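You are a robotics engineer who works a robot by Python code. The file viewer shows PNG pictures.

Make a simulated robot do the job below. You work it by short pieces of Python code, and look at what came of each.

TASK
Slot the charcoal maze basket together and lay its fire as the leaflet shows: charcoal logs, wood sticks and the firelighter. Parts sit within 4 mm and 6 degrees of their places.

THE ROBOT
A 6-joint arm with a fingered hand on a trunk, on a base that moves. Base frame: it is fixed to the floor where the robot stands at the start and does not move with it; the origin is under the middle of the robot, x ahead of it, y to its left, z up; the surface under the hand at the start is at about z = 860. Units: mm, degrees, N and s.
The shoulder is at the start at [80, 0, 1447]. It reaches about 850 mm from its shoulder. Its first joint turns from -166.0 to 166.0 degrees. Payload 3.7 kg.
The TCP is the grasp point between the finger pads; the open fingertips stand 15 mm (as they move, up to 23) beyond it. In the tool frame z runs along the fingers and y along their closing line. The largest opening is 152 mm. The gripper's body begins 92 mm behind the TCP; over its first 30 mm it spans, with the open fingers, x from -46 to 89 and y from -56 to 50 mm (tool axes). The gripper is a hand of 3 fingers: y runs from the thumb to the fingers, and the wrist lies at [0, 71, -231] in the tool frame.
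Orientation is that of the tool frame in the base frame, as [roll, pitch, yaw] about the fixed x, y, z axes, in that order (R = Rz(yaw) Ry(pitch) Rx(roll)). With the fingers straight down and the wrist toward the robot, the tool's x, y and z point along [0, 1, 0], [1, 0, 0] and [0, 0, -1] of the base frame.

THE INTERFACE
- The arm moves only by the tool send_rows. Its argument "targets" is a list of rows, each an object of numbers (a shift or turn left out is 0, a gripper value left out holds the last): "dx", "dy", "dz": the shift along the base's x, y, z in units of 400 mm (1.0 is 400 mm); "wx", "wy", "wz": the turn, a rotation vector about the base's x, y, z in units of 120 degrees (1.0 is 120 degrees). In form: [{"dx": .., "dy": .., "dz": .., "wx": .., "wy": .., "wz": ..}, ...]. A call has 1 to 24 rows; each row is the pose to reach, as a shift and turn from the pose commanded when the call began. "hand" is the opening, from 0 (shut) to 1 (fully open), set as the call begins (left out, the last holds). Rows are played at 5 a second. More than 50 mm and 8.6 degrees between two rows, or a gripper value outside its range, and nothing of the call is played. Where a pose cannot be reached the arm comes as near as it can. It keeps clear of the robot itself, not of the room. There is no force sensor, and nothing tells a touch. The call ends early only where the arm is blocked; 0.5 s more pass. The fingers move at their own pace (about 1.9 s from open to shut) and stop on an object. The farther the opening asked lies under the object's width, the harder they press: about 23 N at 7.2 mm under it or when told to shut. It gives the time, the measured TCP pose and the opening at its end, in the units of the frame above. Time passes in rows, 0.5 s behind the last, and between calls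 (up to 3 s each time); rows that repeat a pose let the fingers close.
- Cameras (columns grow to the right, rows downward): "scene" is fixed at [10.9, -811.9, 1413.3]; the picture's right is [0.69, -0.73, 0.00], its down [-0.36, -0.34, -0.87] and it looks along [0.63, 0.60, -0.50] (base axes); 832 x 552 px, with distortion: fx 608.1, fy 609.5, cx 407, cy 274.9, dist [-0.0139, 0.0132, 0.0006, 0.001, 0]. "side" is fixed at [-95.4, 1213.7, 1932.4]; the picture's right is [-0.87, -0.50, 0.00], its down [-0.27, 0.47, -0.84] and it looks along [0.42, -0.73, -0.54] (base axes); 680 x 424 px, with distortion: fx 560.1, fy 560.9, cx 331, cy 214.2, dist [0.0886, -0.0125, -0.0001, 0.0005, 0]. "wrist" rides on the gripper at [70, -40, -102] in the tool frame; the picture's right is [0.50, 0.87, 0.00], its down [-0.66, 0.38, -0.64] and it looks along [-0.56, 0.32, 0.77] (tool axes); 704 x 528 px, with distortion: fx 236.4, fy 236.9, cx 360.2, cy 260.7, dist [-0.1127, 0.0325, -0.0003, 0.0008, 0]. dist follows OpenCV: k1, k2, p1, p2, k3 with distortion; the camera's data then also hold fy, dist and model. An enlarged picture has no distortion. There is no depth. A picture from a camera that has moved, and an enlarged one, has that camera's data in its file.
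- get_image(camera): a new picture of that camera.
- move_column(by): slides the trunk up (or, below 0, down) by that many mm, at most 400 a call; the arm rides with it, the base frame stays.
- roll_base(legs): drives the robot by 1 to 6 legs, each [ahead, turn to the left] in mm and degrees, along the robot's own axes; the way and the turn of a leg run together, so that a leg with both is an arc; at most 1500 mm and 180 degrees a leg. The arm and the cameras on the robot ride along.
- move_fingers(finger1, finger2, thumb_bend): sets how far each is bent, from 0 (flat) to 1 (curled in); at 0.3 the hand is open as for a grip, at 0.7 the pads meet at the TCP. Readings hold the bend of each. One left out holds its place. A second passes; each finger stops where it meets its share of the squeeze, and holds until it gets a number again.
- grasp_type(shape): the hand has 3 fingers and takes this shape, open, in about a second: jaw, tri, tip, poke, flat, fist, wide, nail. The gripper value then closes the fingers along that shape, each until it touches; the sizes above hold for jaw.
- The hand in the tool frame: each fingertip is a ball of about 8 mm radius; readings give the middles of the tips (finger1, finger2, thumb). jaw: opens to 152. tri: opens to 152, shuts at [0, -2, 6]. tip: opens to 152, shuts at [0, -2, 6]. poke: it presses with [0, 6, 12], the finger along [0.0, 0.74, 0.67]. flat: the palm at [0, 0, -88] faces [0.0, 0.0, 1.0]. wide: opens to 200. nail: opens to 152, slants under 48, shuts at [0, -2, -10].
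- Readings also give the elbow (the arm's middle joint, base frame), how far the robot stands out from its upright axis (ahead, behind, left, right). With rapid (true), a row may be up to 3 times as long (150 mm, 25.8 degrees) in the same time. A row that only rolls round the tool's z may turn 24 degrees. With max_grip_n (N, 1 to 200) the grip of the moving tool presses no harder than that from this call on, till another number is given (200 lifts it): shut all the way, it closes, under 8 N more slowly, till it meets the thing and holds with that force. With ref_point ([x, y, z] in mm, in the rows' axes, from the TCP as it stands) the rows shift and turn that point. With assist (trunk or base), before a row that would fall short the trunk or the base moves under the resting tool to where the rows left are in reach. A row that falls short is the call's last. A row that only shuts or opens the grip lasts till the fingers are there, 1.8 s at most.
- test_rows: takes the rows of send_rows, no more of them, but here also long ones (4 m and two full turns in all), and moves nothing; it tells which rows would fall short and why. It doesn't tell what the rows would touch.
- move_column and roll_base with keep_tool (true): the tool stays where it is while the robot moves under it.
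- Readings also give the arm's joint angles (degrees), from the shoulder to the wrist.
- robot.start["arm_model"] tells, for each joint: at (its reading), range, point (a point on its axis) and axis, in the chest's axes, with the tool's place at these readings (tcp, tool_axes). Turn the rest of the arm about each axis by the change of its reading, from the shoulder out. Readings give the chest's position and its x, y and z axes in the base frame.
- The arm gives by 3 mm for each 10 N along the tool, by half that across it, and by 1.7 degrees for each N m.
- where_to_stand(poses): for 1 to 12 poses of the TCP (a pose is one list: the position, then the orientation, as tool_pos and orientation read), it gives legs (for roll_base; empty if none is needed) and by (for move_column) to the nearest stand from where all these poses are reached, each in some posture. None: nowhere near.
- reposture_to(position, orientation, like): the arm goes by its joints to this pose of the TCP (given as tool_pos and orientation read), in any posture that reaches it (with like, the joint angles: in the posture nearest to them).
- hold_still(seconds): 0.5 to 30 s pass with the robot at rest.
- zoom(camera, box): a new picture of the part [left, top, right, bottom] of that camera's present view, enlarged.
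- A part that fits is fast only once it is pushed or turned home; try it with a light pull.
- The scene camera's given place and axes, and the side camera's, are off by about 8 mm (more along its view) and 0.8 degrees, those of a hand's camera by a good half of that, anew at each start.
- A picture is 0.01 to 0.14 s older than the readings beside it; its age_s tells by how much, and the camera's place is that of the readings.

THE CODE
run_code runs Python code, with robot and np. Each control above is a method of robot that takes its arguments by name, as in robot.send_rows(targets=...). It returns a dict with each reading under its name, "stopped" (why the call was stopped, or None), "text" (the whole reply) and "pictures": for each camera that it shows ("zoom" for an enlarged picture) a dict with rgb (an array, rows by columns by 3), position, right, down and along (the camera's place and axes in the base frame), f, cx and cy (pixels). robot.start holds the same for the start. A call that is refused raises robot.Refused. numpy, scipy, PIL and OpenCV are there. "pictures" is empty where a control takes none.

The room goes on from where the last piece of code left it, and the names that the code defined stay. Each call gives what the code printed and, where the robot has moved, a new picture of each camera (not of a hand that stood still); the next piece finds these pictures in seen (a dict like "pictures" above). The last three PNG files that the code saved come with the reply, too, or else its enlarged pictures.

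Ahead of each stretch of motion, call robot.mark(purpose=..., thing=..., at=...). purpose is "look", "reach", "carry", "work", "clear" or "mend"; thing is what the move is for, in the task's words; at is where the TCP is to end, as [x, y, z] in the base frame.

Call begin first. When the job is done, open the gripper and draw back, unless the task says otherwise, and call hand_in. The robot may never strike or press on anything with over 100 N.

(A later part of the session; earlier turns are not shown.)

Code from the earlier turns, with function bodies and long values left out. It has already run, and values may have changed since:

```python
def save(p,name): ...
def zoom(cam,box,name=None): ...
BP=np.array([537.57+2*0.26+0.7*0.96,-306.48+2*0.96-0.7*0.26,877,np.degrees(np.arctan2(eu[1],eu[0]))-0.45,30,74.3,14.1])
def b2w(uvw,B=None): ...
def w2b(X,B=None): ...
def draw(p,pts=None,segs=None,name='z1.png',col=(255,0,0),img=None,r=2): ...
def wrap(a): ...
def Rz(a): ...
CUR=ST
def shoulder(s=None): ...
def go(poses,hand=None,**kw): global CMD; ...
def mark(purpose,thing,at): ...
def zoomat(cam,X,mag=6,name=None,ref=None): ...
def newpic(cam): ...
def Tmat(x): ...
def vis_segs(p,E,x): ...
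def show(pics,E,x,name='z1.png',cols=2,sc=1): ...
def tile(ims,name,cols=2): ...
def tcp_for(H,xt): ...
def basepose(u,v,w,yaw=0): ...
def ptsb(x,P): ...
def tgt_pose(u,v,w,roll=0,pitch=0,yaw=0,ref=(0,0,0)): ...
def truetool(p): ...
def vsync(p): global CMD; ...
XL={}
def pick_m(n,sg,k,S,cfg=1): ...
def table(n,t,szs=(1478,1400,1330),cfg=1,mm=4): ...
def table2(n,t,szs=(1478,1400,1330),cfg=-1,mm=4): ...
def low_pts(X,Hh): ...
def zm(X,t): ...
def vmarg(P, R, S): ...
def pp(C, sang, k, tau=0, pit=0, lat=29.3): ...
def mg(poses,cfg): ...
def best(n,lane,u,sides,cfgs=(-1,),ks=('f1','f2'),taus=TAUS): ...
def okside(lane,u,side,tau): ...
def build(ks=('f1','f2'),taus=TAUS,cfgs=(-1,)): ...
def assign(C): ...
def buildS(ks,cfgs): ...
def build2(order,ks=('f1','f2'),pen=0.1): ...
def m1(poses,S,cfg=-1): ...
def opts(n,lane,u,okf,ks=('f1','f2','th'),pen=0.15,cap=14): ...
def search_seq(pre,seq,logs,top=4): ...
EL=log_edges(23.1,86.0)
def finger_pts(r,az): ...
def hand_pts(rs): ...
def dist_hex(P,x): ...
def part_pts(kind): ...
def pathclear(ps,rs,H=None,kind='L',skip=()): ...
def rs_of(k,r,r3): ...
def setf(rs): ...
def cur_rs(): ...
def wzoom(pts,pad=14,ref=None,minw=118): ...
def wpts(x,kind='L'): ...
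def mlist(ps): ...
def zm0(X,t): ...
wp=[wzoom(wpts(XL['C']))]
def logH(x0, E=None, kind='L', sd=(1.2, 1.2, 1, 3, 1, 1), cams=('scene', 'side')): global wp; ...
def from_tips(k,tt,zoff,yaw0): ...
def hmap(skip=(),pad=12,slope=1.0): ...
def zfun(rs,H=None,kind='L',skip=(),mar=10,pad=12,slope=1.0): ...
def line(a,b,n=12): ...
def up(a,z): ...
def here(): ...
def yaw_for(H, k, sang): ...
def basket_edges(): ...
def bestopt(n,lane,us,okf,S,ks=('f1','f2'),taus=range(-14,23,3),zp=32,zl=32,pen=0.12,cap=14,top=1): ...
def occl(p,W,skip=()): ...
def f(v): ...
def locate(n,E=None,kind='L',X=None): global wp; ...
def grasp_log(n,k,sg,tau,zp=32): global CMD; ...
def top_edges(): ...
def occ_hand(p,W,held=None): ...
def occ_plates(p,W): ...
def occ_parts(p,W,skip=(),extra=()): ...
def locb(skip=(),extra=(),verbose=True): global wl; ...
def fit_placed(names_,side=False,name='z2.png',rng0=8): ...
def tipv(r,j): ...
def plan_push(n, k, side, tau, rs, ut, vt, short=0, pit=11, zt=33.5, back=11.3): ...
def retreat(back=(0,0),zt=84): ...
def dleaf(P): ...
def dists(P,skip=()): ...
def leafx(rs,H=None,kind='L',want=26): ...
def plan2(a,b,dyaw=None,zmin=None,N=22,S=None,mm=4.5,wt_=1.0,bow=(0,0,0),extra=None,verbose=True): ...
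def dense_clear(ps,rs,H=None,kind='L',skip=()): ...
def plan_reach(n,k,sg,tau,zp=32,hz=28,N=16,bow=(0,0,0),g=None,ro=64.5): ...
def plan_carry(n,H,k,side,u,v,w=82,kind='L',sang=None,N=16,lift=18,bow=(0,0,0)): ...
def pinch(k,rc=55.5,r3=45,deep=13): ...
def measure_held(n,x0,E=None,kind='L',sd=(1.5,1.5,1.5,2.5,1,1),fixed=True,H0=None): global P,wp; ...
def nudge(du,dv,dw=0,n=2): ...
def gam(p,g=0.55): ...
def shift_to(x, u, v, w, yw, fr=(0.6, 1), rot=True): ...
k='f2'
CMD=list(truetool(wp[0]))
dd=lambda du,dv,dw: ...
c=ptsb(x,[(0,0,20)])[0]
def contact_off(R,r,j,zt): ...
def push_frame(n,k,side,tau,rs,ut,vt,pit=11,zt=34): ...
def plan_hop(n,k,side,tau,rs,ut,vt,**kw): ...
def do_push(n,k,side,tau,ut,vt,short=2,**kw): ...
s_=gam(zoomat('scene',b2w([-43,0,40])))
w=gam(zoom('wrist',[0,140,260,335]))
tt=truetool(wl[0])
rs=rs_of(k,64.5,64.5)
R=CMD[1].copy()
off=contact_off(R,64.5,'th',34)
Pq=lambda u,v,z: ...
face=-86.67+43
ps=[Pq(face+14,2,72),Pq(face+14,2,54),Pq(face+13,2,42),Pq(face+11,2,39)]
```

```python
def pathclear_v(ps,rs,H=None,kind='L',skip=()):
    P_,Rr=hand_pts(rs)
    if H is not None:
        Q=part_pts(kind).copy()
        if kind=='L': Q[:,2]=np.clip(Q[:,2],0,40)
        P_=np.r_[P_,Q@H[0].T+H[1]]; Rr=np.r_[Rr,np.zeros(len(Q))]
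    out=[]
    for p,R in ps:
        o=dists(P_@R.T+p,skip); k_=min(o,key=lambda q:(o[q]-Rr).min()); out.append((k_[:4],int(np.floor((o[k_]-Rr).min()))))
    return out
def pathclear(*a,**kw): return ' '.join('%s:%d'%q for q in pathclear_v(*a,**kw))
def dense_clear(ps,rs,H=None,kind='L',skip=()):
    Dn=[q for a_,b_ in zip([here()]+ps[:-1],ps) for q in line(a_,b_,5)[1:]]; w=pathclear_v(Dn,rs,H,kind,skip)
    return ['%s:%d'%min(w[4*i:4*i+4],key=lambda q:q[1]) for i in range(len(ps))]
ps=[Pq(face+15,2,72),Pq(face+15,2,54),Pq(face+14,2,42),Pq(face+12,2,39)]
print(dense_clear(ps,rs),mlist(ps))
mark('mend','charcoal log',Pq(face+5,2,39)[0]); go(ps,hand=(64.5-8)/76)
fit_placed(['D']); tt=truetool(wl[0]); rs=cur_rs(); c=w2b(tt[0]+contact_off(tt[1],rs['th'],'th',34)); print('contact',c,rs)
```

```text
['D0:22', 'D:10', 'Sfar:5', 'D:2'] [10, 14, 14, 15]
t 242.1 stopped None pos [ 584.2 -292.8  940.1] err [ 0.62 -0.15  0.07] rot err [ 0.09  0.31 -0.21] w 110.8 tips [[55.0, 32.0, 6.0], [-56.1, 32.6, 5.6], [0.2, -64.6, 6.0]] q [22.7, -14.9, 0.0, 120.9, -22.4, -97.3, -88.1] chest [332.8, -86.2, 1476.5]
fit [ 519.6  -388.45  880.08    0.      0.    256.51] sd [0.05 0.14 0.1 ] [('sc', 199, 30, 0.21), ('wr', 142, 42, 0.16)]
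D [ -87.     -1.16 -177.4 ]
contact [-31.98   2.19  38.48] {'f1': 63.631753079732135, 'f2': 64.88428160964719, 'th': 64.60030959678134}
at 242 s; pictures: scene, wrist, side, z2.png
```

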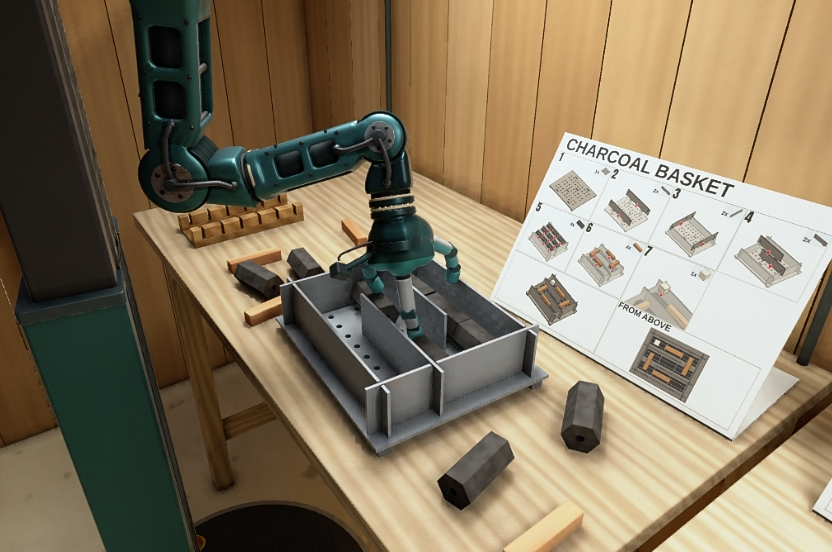

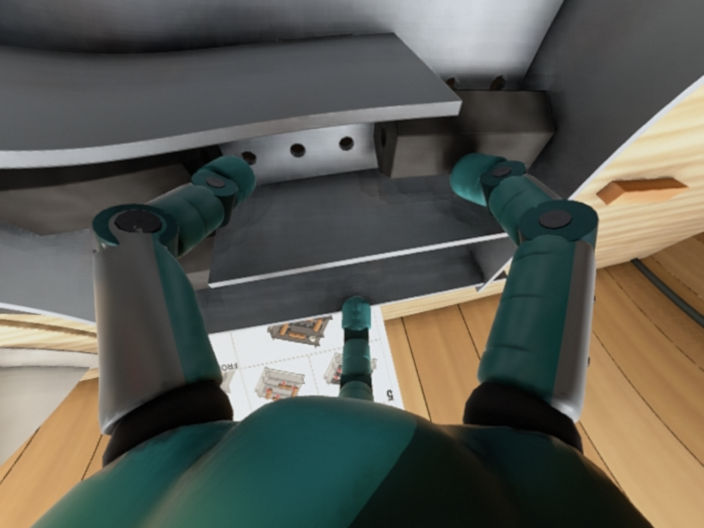

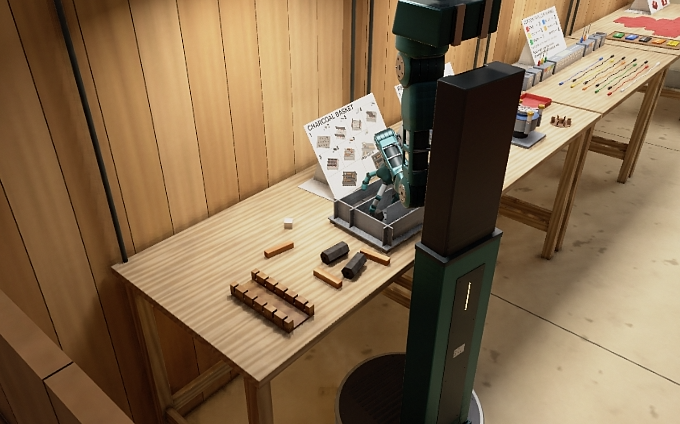

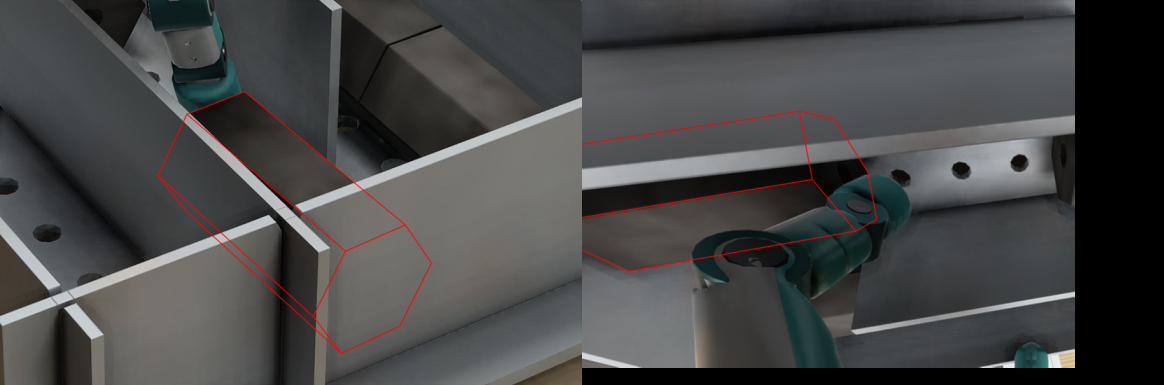

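```python
vsync(wl[0]); nudge(-7.2,0.8,0,3); XL['D']=basepose(-90,-1,0,182); fit_placed(['D']); print(cur_rs())
```

```text
t 243.1 stopped None pos [ 583.8 -300.2  941.1] err [ 1.31 -0.13  1.57] rot err [-0.03  0.19 -0.28] w 110.8 tips [[55.0, 32.0, 6.0], [-56.1, 32.6, 5.6], [0.4, -64.8, 6.7]] q [24.1, -14.1, 0.0, 120.5, -22.2, -97.2, -89.5] chest [332.7, -86.0, 1476.5]
fit [ 519.35 -389.78  880.08    0.      0.    256.14] sd [0.05 0.13 0.11] [('sc', 192, 23, 0.35), ('wr', 149, 47, 0.19)]
D [ -88.35   -1.03 -177.77]
{'f1': 63.631753079732135, 'f2': 64.88428160964719, 'th': 64.80123455614098}
at 243 s; pictures: scene, wrist, side, z2.png
```

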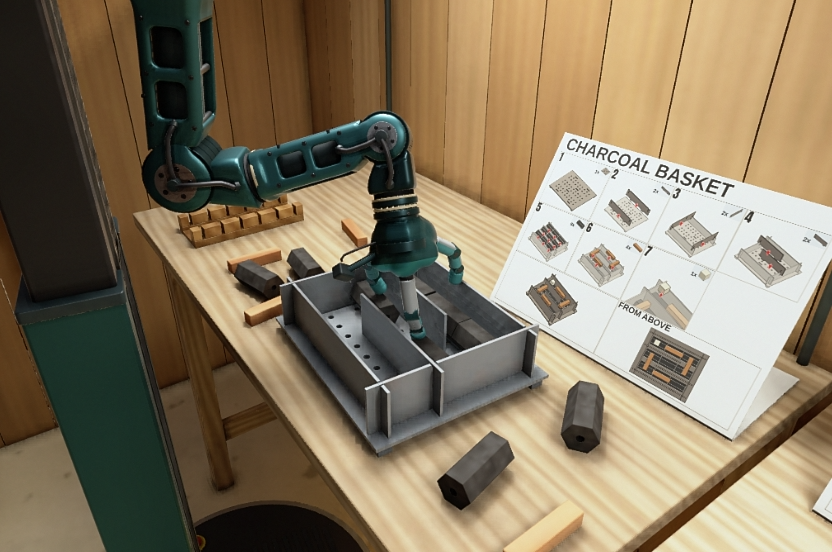

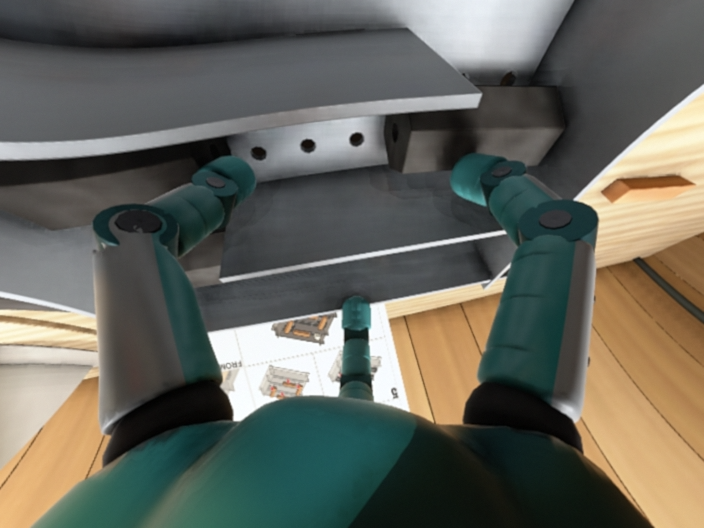

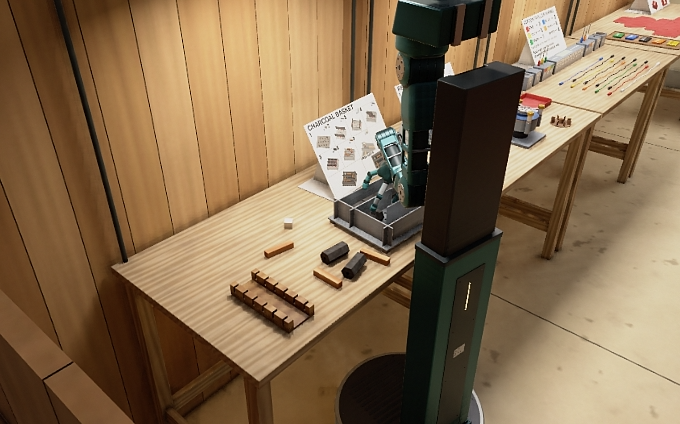

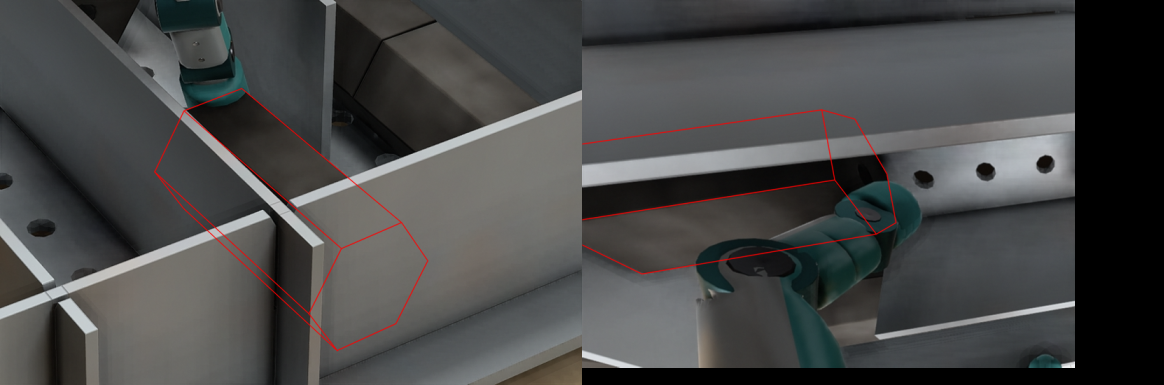

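```python
nudge(-2.0,0.4,0,1); XL['D']=basepose(-90.2,-1,0,182); fit_placed(['D'],name='z1.png')
if w2b(XL['D'][:3])[0]<-89.2:
    vsync(wl[0]); ps=retreat((5,0)); mark('clear','charcoal log',ps[-1][0]); go(ps); fit_placed(['D','G']); vsync(wl[0])
    g,ps,ok=plan_reach('B','f1',-90,10,zp=36,hz=25)
```

```text
t 243.8 stopped None pos [ 582.5 -301.8  940.8] err [0.18 0.3  1.27] rot err [-0.03  0.19 -0.28] w 111.6 tips [[55.0, 32.0, 6.0], [-56.1, 32.6, 5.6], [0.1, -64.5, 5.8]] q [24.6, -13.9, 0.0, 120.6, -22.2, -97.2, -90.1] chest [332.8, -86.2, 1476.5]
fit [ 518.73 -391.84  880.08    0.      0.    255.82] sd [0.05 0.13 0.1 ] [('sc', 161, 19, 0.27), ('wr', 155, 47, 0.17)]
D [ -90.5    -1.06 -178.09]
D:4 D:9 D0:21 D0:24 [15, 13, 10, 7]
t 245.0 stopped None pos [ 585.3 -298.2  986.6] err [ 1.49 -1.39 -3.32] rot err [-0.05  0.18 -0.23] w 112.3 tips [[55.0, 32.0, 6.0], [-56.1, 32.6, 5.6], [0.1, -64.5, 5.8]] q [23.5, -12.2, 0.0, 129.3, -23.3, -107.2, -93.2] chest [332.7, -86.2, 1476.5]
fit [ 518.74 -391.91  880.08    0.      0.    255.88] sd [0.03 0.05 0.06] [('sc', 161, 28, 0.34), ('wr', 200, 86, 0.16)]
D [ -90.57   -1.03 -178.03]
fit [ 571.87 -219.19  880.08    0.      0.     70.83] sd [0.02 0.04 0.05] [('sc', 131, 52, 0.88), ('wr', 205, 114, 0.35)]
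G [90.12  2.15 -3.08]
plan dyaw 11 max tilt 21.1 min margin 7.5 len 280 nfev 12 cost 2.0
11 [7, 7, 7, 8, 10, 13, 17, 23, 29, 23, 20, 13]
D0:21 D0:20 D0:26 Em:16 Em:17 Em:34 Em:28 Em:18 Em:18 B:20 B:16 B:6
at 245 s; pictures: scene, wrist, side, z1.png, z2.png
```

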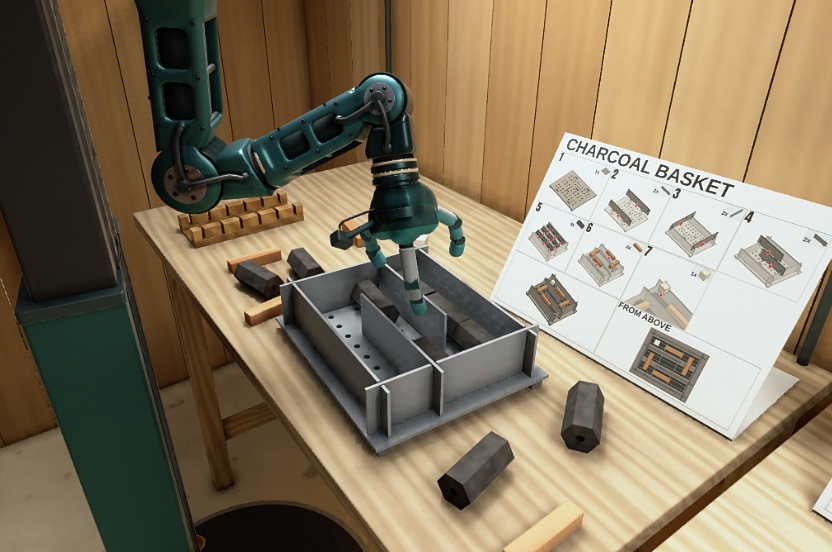

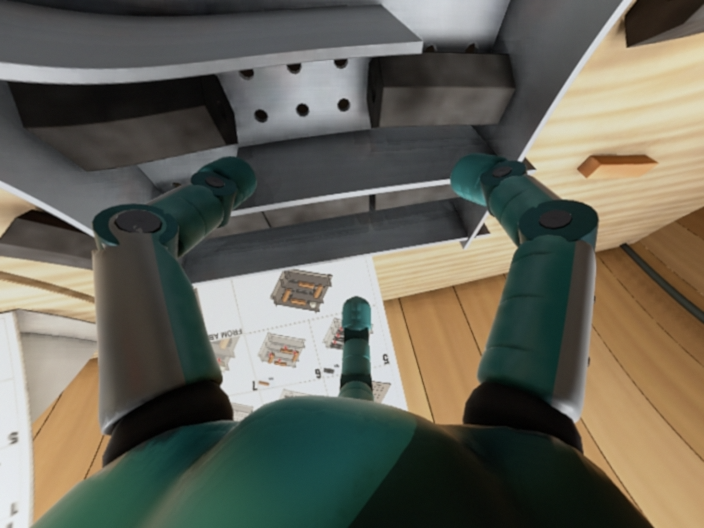

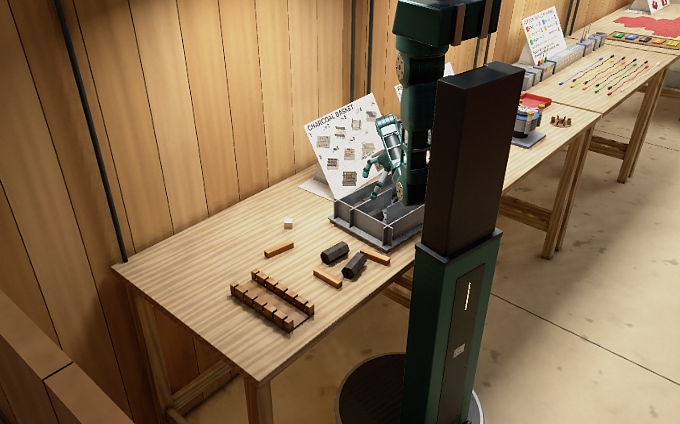

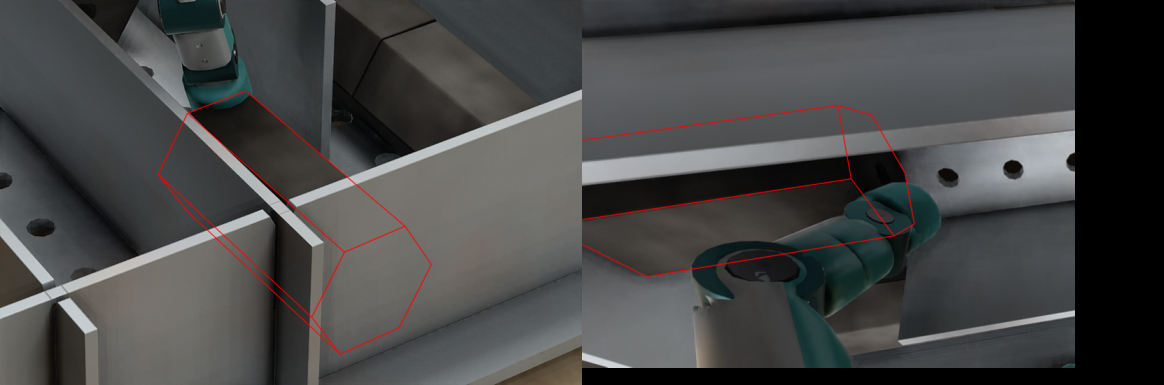

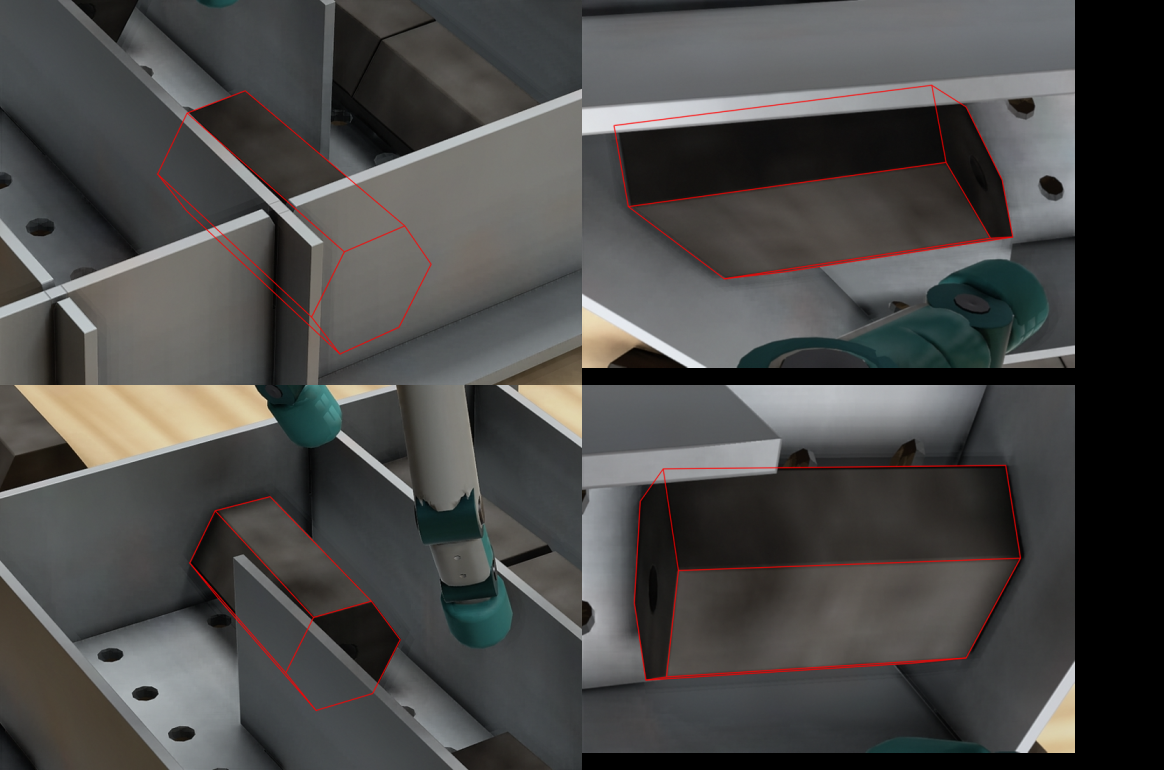

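```python
def grasp_log(n,k,sg,tau,zp=32,tol=None):
    global CMD
    x,tt=locate(n); d=(x-XL[n])[:3]; assert np.abs(d).max()<7 and abs(x[5]-XL[n][5])<4
    CMD=[tt[0]-d,tt[1]]; XL[n][5]=x[5]
    g=pp(XL[n][:3]+[0,0,zp],XL[n][5]+sg,k,tau,lat=28.6); mark('reach','charcoal log',g[0]); go([up(g,z) for z in (17,7,1.5,0)])
    if tol:
        x,tt=locate(n); e=tt[0]-(x-XL[n])[:3]-g[0]; print('height error',e)
        if not tol[0]<e[2]<tol[1]: go([(CMD[0]-e,CMD[1])])
    pinch(k)
    tt=truetool(newpic('wrist')); x0=from_tips(k,tt,zp,XL[n][5]); x,H=logH(x0,sd=(1,1,1,1.5,.7,.7)); tt=truetool(wp[0]); Rp,tp=Tmat(x)
    print('tips in log',(((np.array(CUR['fingertips'])@tt[1].T+tt[0])-tp)@Rp).round(1).tolist(),'moved',x-XL[n]); show(wp,EL,x,'z2.png',cols=1); return x,H
assert ok
mark('reach','charcoal log',g[0]); go(ps)
k='f1'; x,H=grasp_log('B',k,-90,10,zp=36.5,tol=(-1.8,2.0))
CMD=list(truetool(wp[0]))
yw,b,ps,ok=plan_carry('B',H,k,-1,-0.2,-1.0)
print(pathclear([up(b,-z) for z in range(0,71,10)],cur_rs(),H,skip=('B',)),mlist([up(b,-70)]))
if ok:
    mark('carry','charcoal log',b[0]); go(ps)
    x,H2=measure_held('B',tgt_pose(-0.2,-1,82,yaw=yw),H0=H)
```

```text
t 247.6 stopped None pos [ 575.3 -549.   934.4] err [-0.49  1.89  2.32] rot err [ 0.24 -0.11  0.19] w 112.3 tips [[55.0, 32.0, 6.0], [-56.1, 32.6, 5.6], [0.1, -64.5, 5.8]] q [38.7, 31.8, 0.0, 57.4, -35.1, -81.9, -115.2] chest [332.7, -86.3, 1476.5]
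fit [ 589.41 -576.96  859.73    0.01   -0.62  203.31] sd [0.08 0.05 0.13 0.08 0.11 0.07] [('wr', 198, 177, 0.15)]
seen-known [ 2.58 -0.54 -0.35  0.01 -0.62 -0.09] true-CMD [-0.55  1.23  1.67]
t 248.9 stopped None pos [ 576.9 -550.8  908.3] err [0.8  0.7  0.84] rot err [-0.1   0.26 -0.25] w 112.3 tips [[55.0, 32.0, 6.0], [-56.1, 32.6, 5.6], [0.1, -64.5, 5.8]] q [38.3, 33.7, 0.0, 48.2, -36.5, -76.3, -110.0] chest [332.8, -86.3, 1476.5]
fit [ 588.48 -575.93  859.29   -0.01   -0.16  203.43] sd [0.07 0.06 0.13 0.09 0.11 0.07] [('wr', 161, 131, 0.11)]
seen-known [ 1.64  0.48 -0.79 -0.01 -0.16  0.12] true-CMD [0.9  0.39 0.93]
height error [0.9  0.39 0.93]
t 250.0 stopped None pos [ 576.6 -551.3  908.6] err [0.5  0.2  1.14] rot err [-0.16  0.18 -0.25] w 71.2 tips [[40.6, 22.4, 4.9], [-51.4, 30.1, 7.5], [0.2, -52.7, 6.3]] q [38.4, 33.8, 0.0, 48.1, -36.4, -76.2, -110.1] chest [332.5, -86.2, 1476.5]
[0.5, 0.43, 0.47] [46.4, 59.6, 52.7]
fit [ 589.12 -574.49  860.33   -0.03   -0.77  202.18] sd [0.09 0.1  0.15 0.19 0.15 0.08] [('wr', 169, 119, 0.15)]
tips in log [[3.5, -72.3, 50.7], [-50.5, 1.0, 35.4], [47.0, -0.3, 36.5]] moved [ 2.29  1.92  0.25 -0.03 -0.77 -1.13]
plan dyaw 52 max tilt 10.0 min margin 10.2 len 355 nfev 8 cost 5.5
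180 14 [14, 18, 24, 27, 23, 19, 18, 17, 14, 12, 12, 12, 10, 10]
tabl:1 tabl:8 tabl:25 Sfar:49 Sfar:47 Sfar:36 Sfar:36 Em:37 Em:33 D0:26 D0:20 D0:19 D0:21 D0:24
D180:25 D180:18 D180:14 D180:11 G:4 G:3 G:3 D:0 [10]
t 253.1 stopped None pos [ 517.7 -299.6 1011.2] err [-0.84  0.08  1.57] rot err [ 0.09 -0.09 -0.13] w 69.4 tips [[40.6, 22.4, 4.9], [-53.2, 30.5, 7.7], [0.5, -49.8, 6.1]] q [21.6, -16.0, 0.0, 137.1, -23.1, -93.2, -159.1] chest [332.8, -86.1, 1476.5]
fit [ 542.61 -304.2   962.58    0.23    0.68 -107.68] sd [0.13 0.2  0.24 0.33 0.29 0.12] [('wr', 170, 79, 0.26)]
scene says [1.86 0.74]
rel [  0.32  -2.4   82.49   0.23   0.68 178.41] centre [  0.09  -2.49 102.49] dc [ 2.3 -1.7  0.5 -0.   0.1 -0. ] true-CMD [-1.29  1.02  0.71] tips in part [[4.8, -72.1, 51.2], [-52.4, 1.0, 34.8], [44.2, -0.7, 37.7]]
at 253 s; pictures: scene, wrist, side, z2.png, z1.png
```

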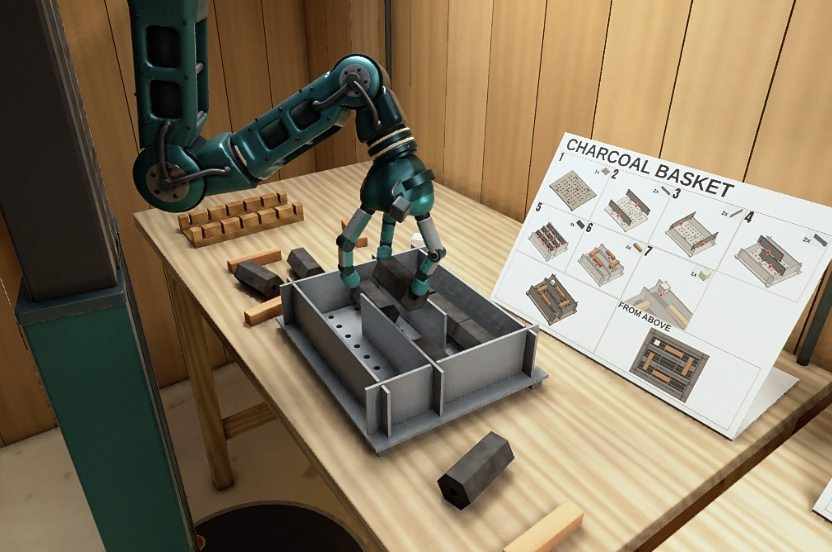

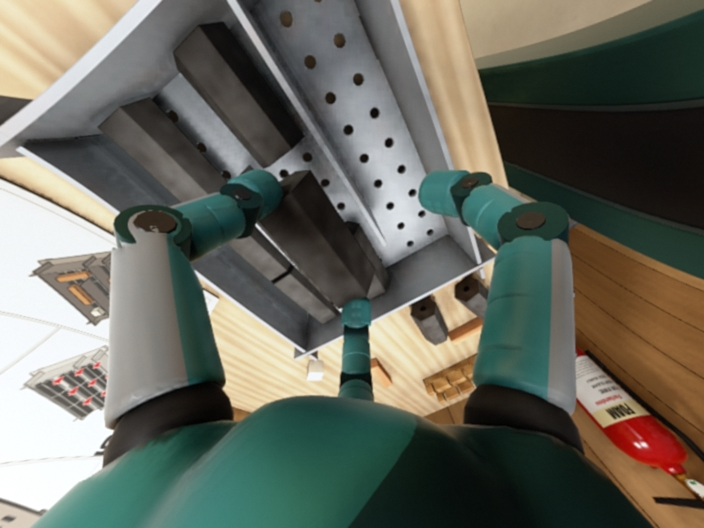

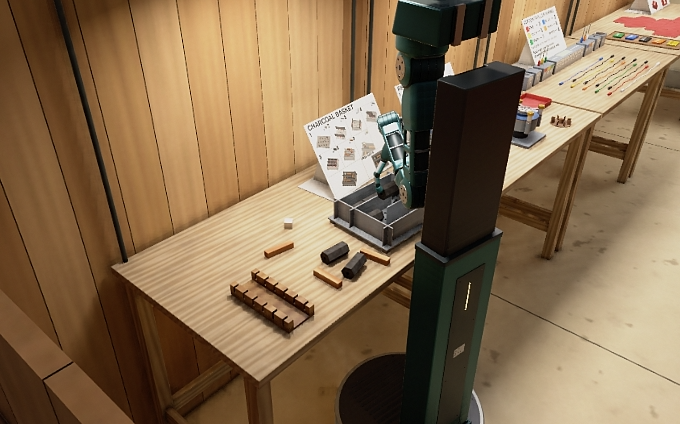

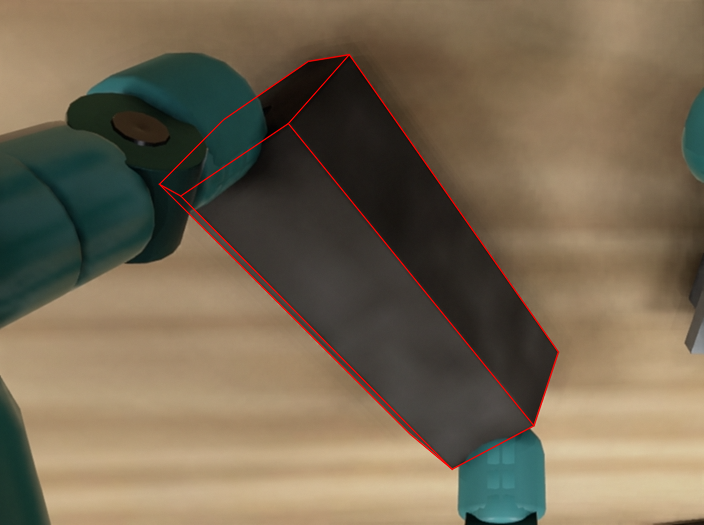

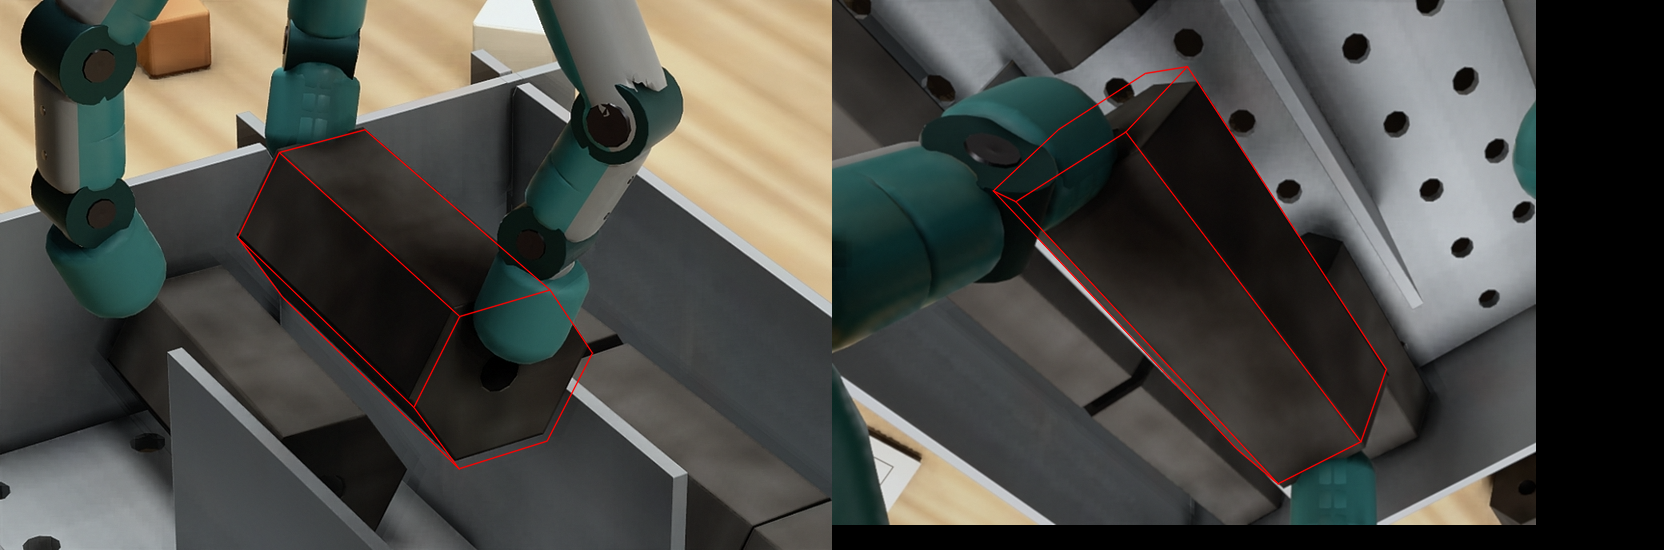

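```python
def remeasure(n,k,zt,yw,E=None,kind='L',sd=(1,1,1,1.5,.7,.7)):
    dc=locb(skip=(n,),extra=[(x,kind)],verbose=False); tt=truetool(wl[0]); x0=from_tips(k,tt,zt,BP[3]+yw); return measure_held(n,x0,E=E,kind=kind,sd=sd)
x,H=remeasure('B',k,36.5,yw)
```

```text
fit [ 543.72 -301.99  962.72    1.02   -0.35  252.  ] sd [0.15 0.14 0.28 0.38 0.16 0.1 ] [('wr', 167, 111, 0.38)]
scene says [-0.49  0.39]
rel [  2.76  -1.95  82.64   1.02  -0.35 178.09] centre [  2.89  -2.3  102.63] dc [ 2.3 -1.7  0.5 -0.1  0.1 -0. ] true-CMD [-1.29  1.01  0.71] tips in part [[8.6, -71.7, 51.9], [-49.3, 0.8, 35.5], [47.3, -0.4, 36.8]]
at 253 s; pictures: z1.png
```

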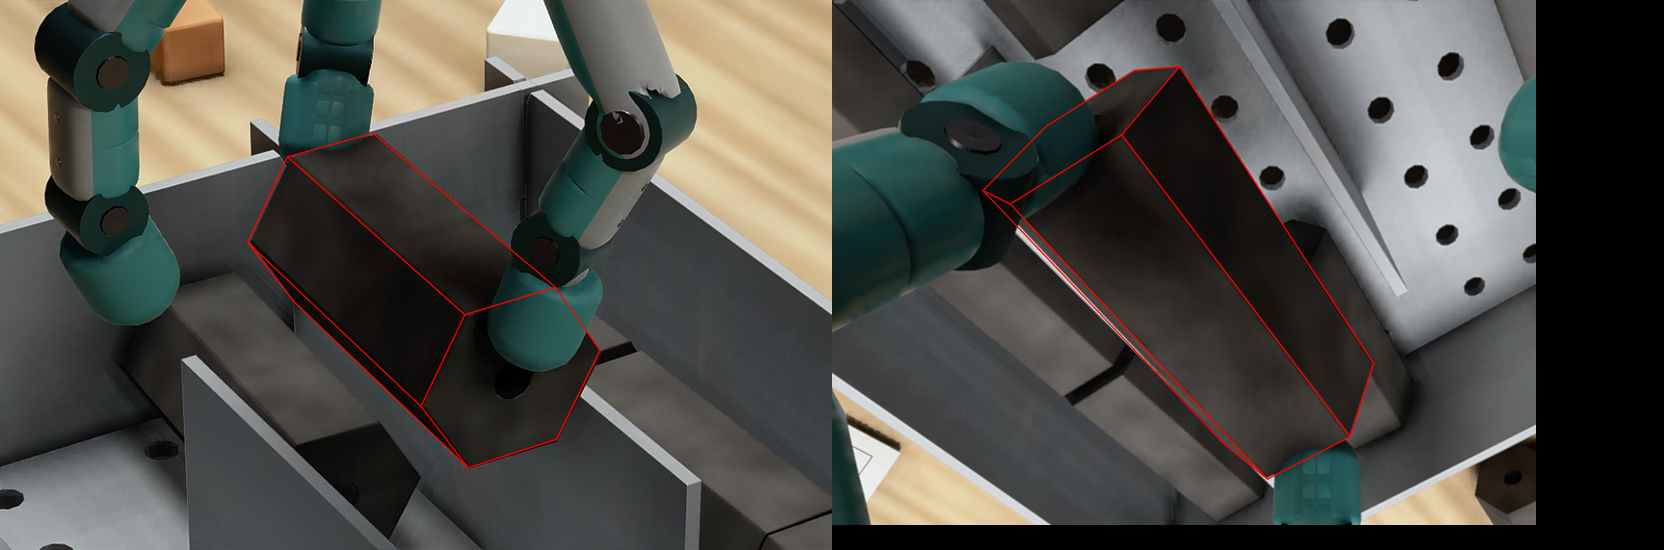

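```python
def lower_to(x,u,v,ws,yw,hc=20):
    c=ptsb(x,[(0,0,hc)])[0]; dy=wrap(BP[3]+yw-x[5]); dy=0 if abs(dy)<0.6 else dy; a=here(); C=b2w(c); ps=[]
    for i,w in enumerate(ws):
        t=min(1,(i+1)/2); ps.append((b2w([c[0]+(u-c[0])*t,c[1]+(v-c[1])*t,w+hc])+Rz(dy*t)@(a[0]-C),Rz(dy*t)@a[1]))
    go(ps)
mark('carry','charcoal log',tcp_for(H,tgt_pose(0,-1,14,yaw=yw))[0])
lower_to(x,0.2,-1.3,(74,60,49,45),yw); x=tgt_pose(0.2,-1.3,45,yaw=yw)
x,H=remeasure('B',k,36.3,yw)
```

```text
t 254.2 stopped None pos [ 517.6 -304.   972.6] err [-1.1  -0.62  0.6 ] rot err [ 0.25  0.06 -0.27] w 69.4 tips [[40.6, 22.4, 4.9], [-53.2, 30.5, 7.7], [0.5, -49.8, 6.1]] q [22.7, -18.0, 0.0, 129.8, -21.8, -83.7, -158.0] chest [332.8, -86.3, 1476.5]
fit [ 544.24 -305.46  925.01    1.82   -0.33  253.56] sd [0.13 0.17 0.22 0.23 0.22 0.1 ] [('wr', 168, 112, 0.37)]
scene says [-1.16 -0.14]
rel [ -0.44  -0.49  44.92   1.82  -0.33 179.65] centre [-0.32 -1.12 64.91] dc [ 0.9 -0.8  0.2 -0.1  0.   0. ] true-CMD [-1.21  0.63  0.13] tips in part [[8.6, -71.2, 52.5], [-49.4, 0.9, 35.0], [47.2, 0.0, 36.2]]
at 254 s; pictures: scene, wrist, side, z1.png
```

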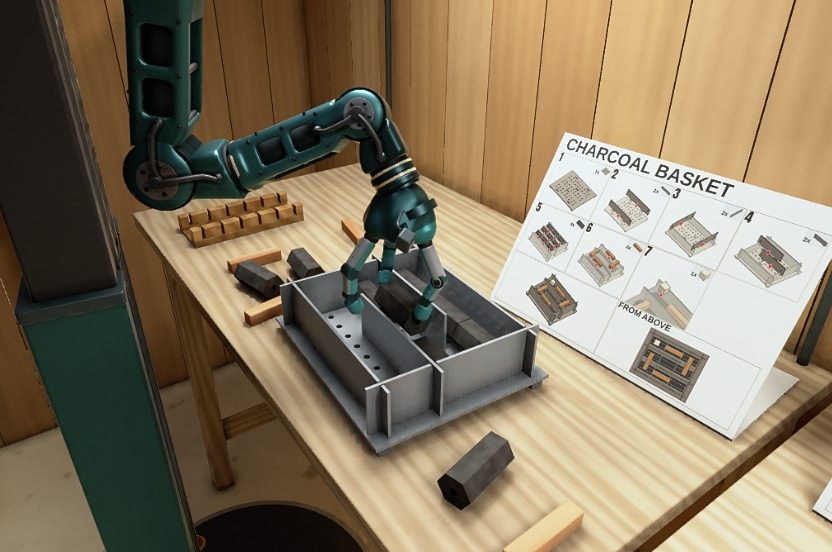

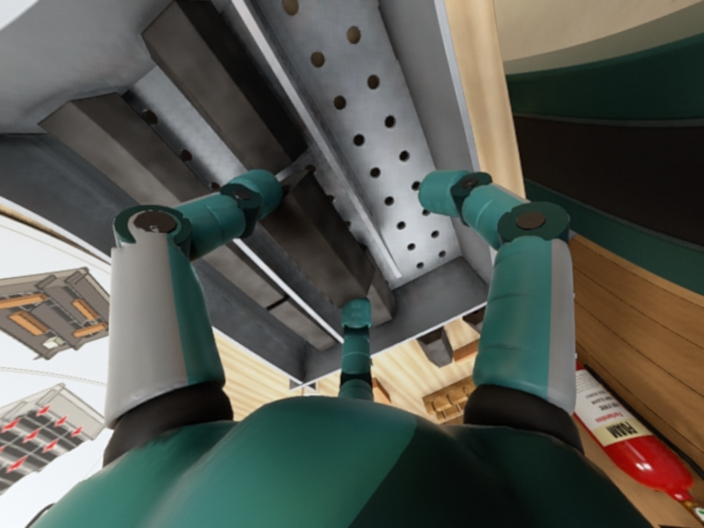

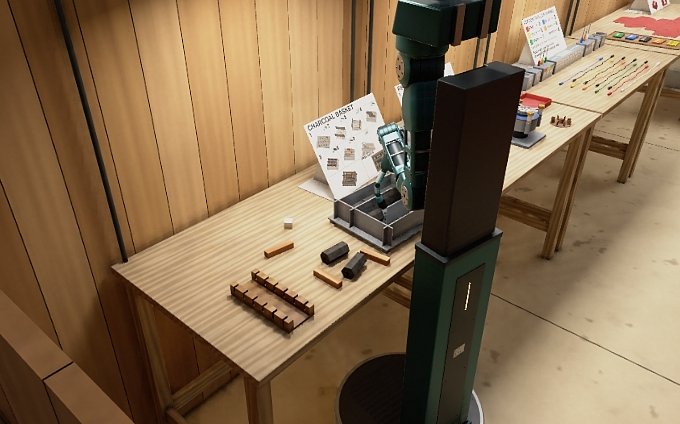

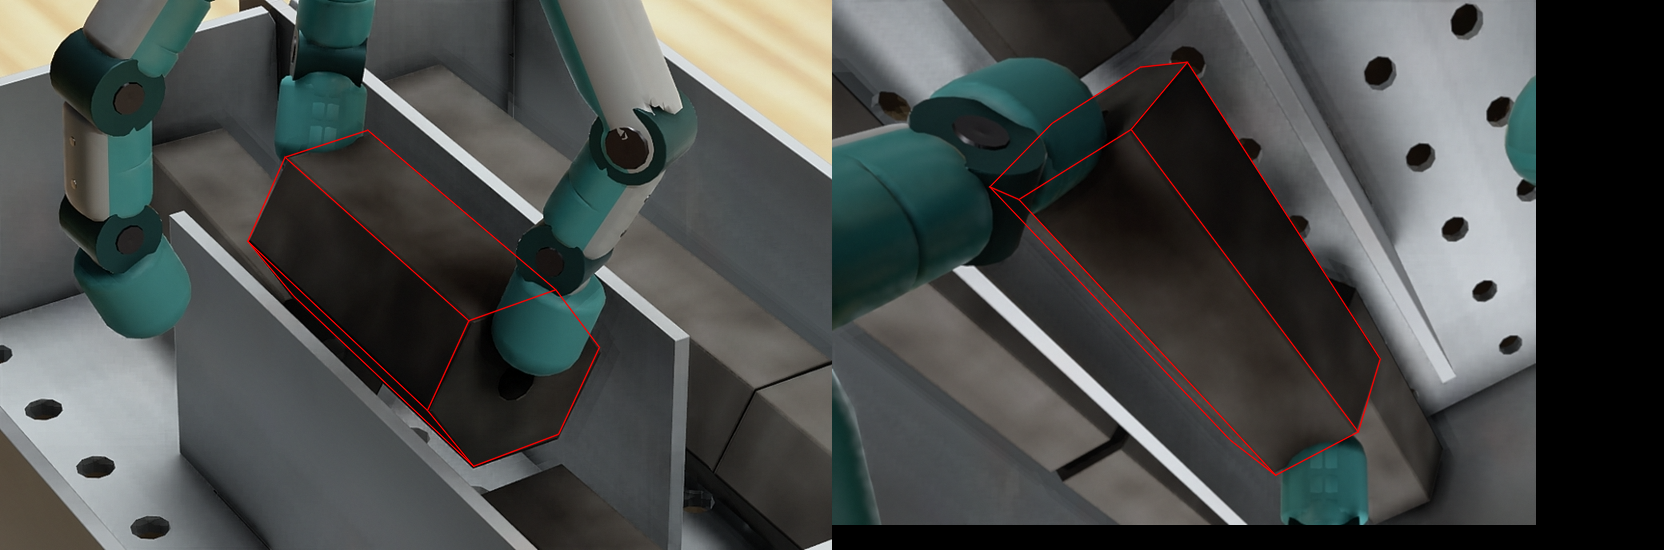

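```python
lower_to(x,1.0,-1.4,(41,33,24,17,14.3),yw); x=tgt_pose(1,-1.4,14.3,yaw=yw)
x,H=remeasure('B',k,36,yw)
```

```text
t 255.5 stopped None pos [ 518.6 -302.9  942.3] err [-0.2  -0.87  0.92] rot err [ 0.18 -0.06 -0.25] w 69.4 tips [[40.6, 22.4, 4.9], [-53.2, 30.5, 7.7], [0.5, -49.8, 6.1]] q [22.1, -19.2, 0.0, 123.7, -22.5, -77.2, -154.7] chest [332.8, -86.2, 1476.5]
fit [ 544.82 -303.54  893.21    0.27   -0.41  253.66] sd [0.1  0.13 0.23 0.19 0.16 0.06] [('wr', 166, 120, 0.13)]
scene says [0.16 0.46]
rel [  1.57  -0.46  13.13   0.27  -0.41 179.75] centre [ 1.71 -0.55 33.13] dc [ 1.2 -0.9 -1.1 -0.1  0.1 -0. ] true-CMD [-0.22  0.91  0.06] tips in part [[8.7, -72.0, 51.7], [-49.2, 0.6, 36.1], [47.4, -0.5, 37.2]]
at 256 s; pictures: scene, wrist, side, z1.png
```

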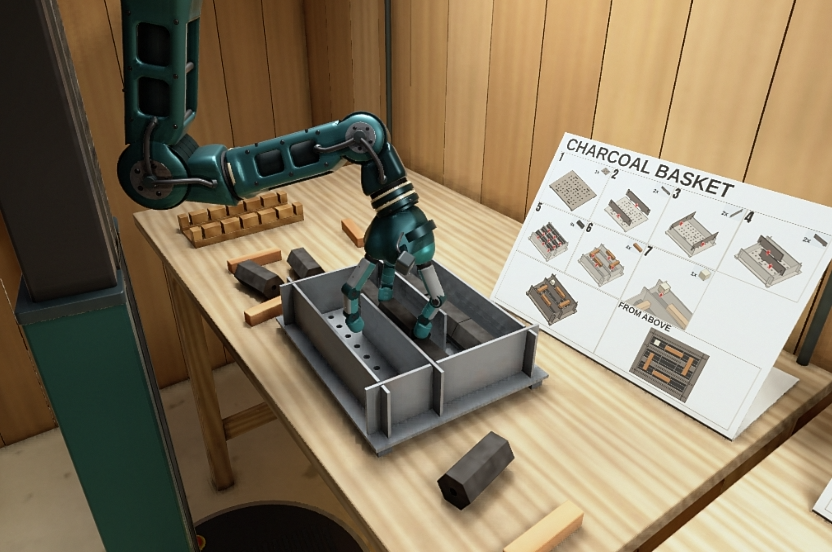

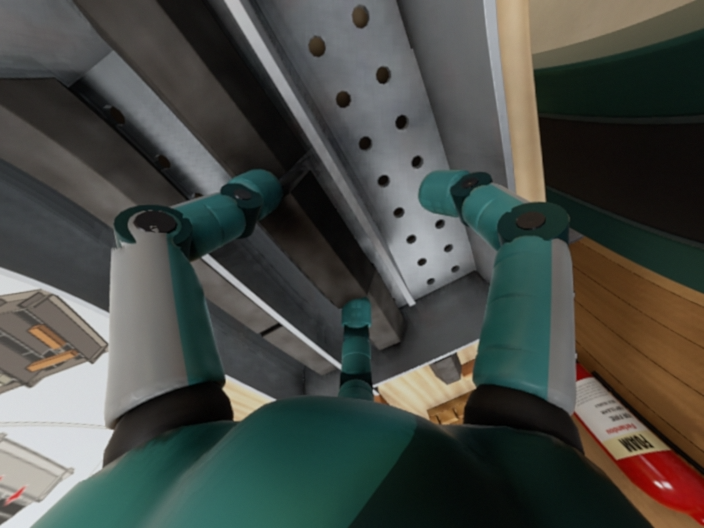

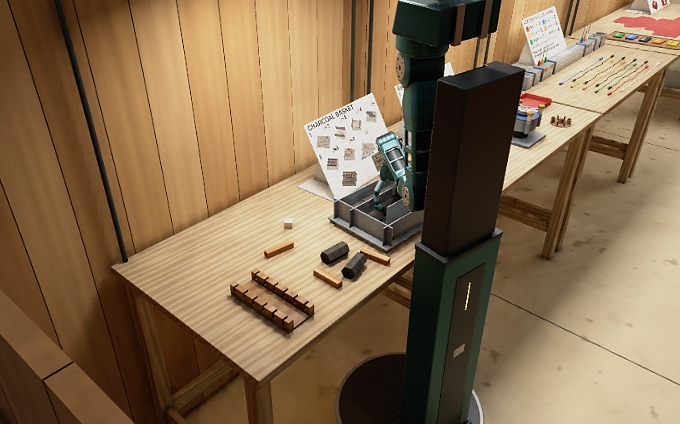

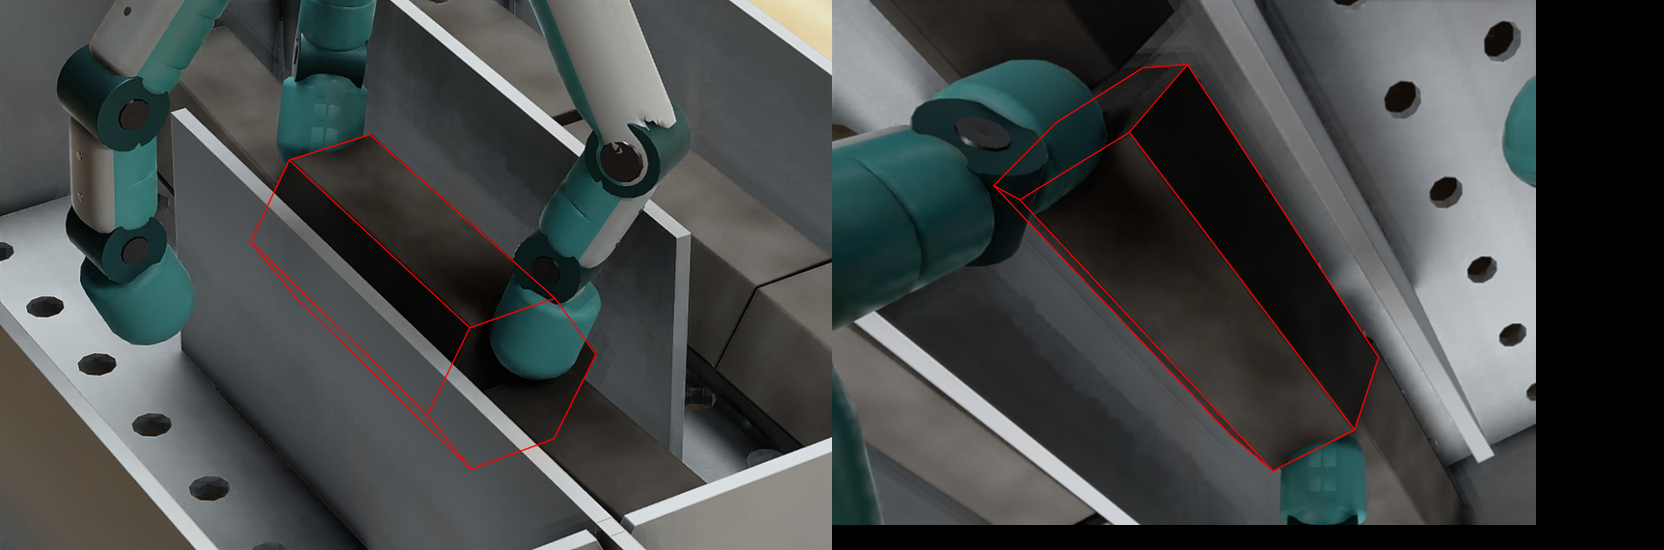

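```python
vsync(wp[0]); nudge(-0.9,-1.3,0,1); XL['B']=basepose(0,0,0,yw); rs=cur_rs()
mark('clear','charcoal log',CMD[0]+[0,0,36]); setf({'f2':rs['f2']+6,'th':rs['th']+6})
ps=retreat(zt=86); go(ps)
fit_placed(['B','D','G'],name='z3.png');
```

```text
t 256.0 stopped None pos [ 516.5 -303.2  940.9] err [-0.58 -1.58 -0.55] rot err [ 0.05 -0.17 -0.11] w 69.2 tips [[40.6, 22.4, 4.9], [-53.3, 31.0, 7.1], [0.6, -50.1, 5.9]] q [22.5, -19.4, 0.0, 123.9, -22.3, -76.9, -155.0] chest [332.9, -86.2, 1476.5]
t 257.3 stopped None pos [ 516.2 -302.8  941. ] err [-0.88 -1.18 -0.45] rot err [ 0.05 -0.17 -0.11] w 74.4 tips [[40.6, 22.4, 4.9], [-61.0, 34.6, 5.1], [-0.1, -56.5, 5.8]] q [22.5, -19.5, 0.0, 123.9, -22.3, -76.9, -154.9] chest [332.8, -86.1, 1476.5]
[0.5, 0.37, 0.44] [46.4, 70.1, 56.5]
G:4 G:14 D0:23 D0:26 [10, 11, 11, 11]
t 258.5 stopped None pos [ 514.1 -304.5  976.7] err [-2.98 -2.88 -0.82] rot err [-0.04 -0.19  0.01] w 76.1 tips [[40.6, 22.4, 4.9], [-59.8, 33.9, 5.8], [0.3, -57.2, 5.3]] q [23.3, -18.3, 0.0, 130.9, -21.5, -84.1, -158.7] chest [332.8, -86.2, 1476.5]
fit [ 544.49 -306.32  880.08    0.      0.    255.5 ] sd [0.03 0.05 0.06] [('sc', 143, 51, 0.64), ('wr', 205, 168, 0.17)]
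B [  -1.19   -0.01 -178.41]
fit [ 518.93 -391.2   880.08    0.      0.    255.72] sd [0.03 0.04 0.06] [('sc', 160, 13, 0.66), ('wr', 206, 150, 0.21)]
D [ -89.83   -1.05 -178.19]
fit [ 572.12 -218.94  880.08    0.      0.     70.74] sd [0.05 0.07 0.09] [('sc', 131, 31, 0.86), ('wr', 188, 93, 0.32)]
G [90.42  2.32 -3.17]
at 259 s; pictures: scene, wrist, side, z3.png
```

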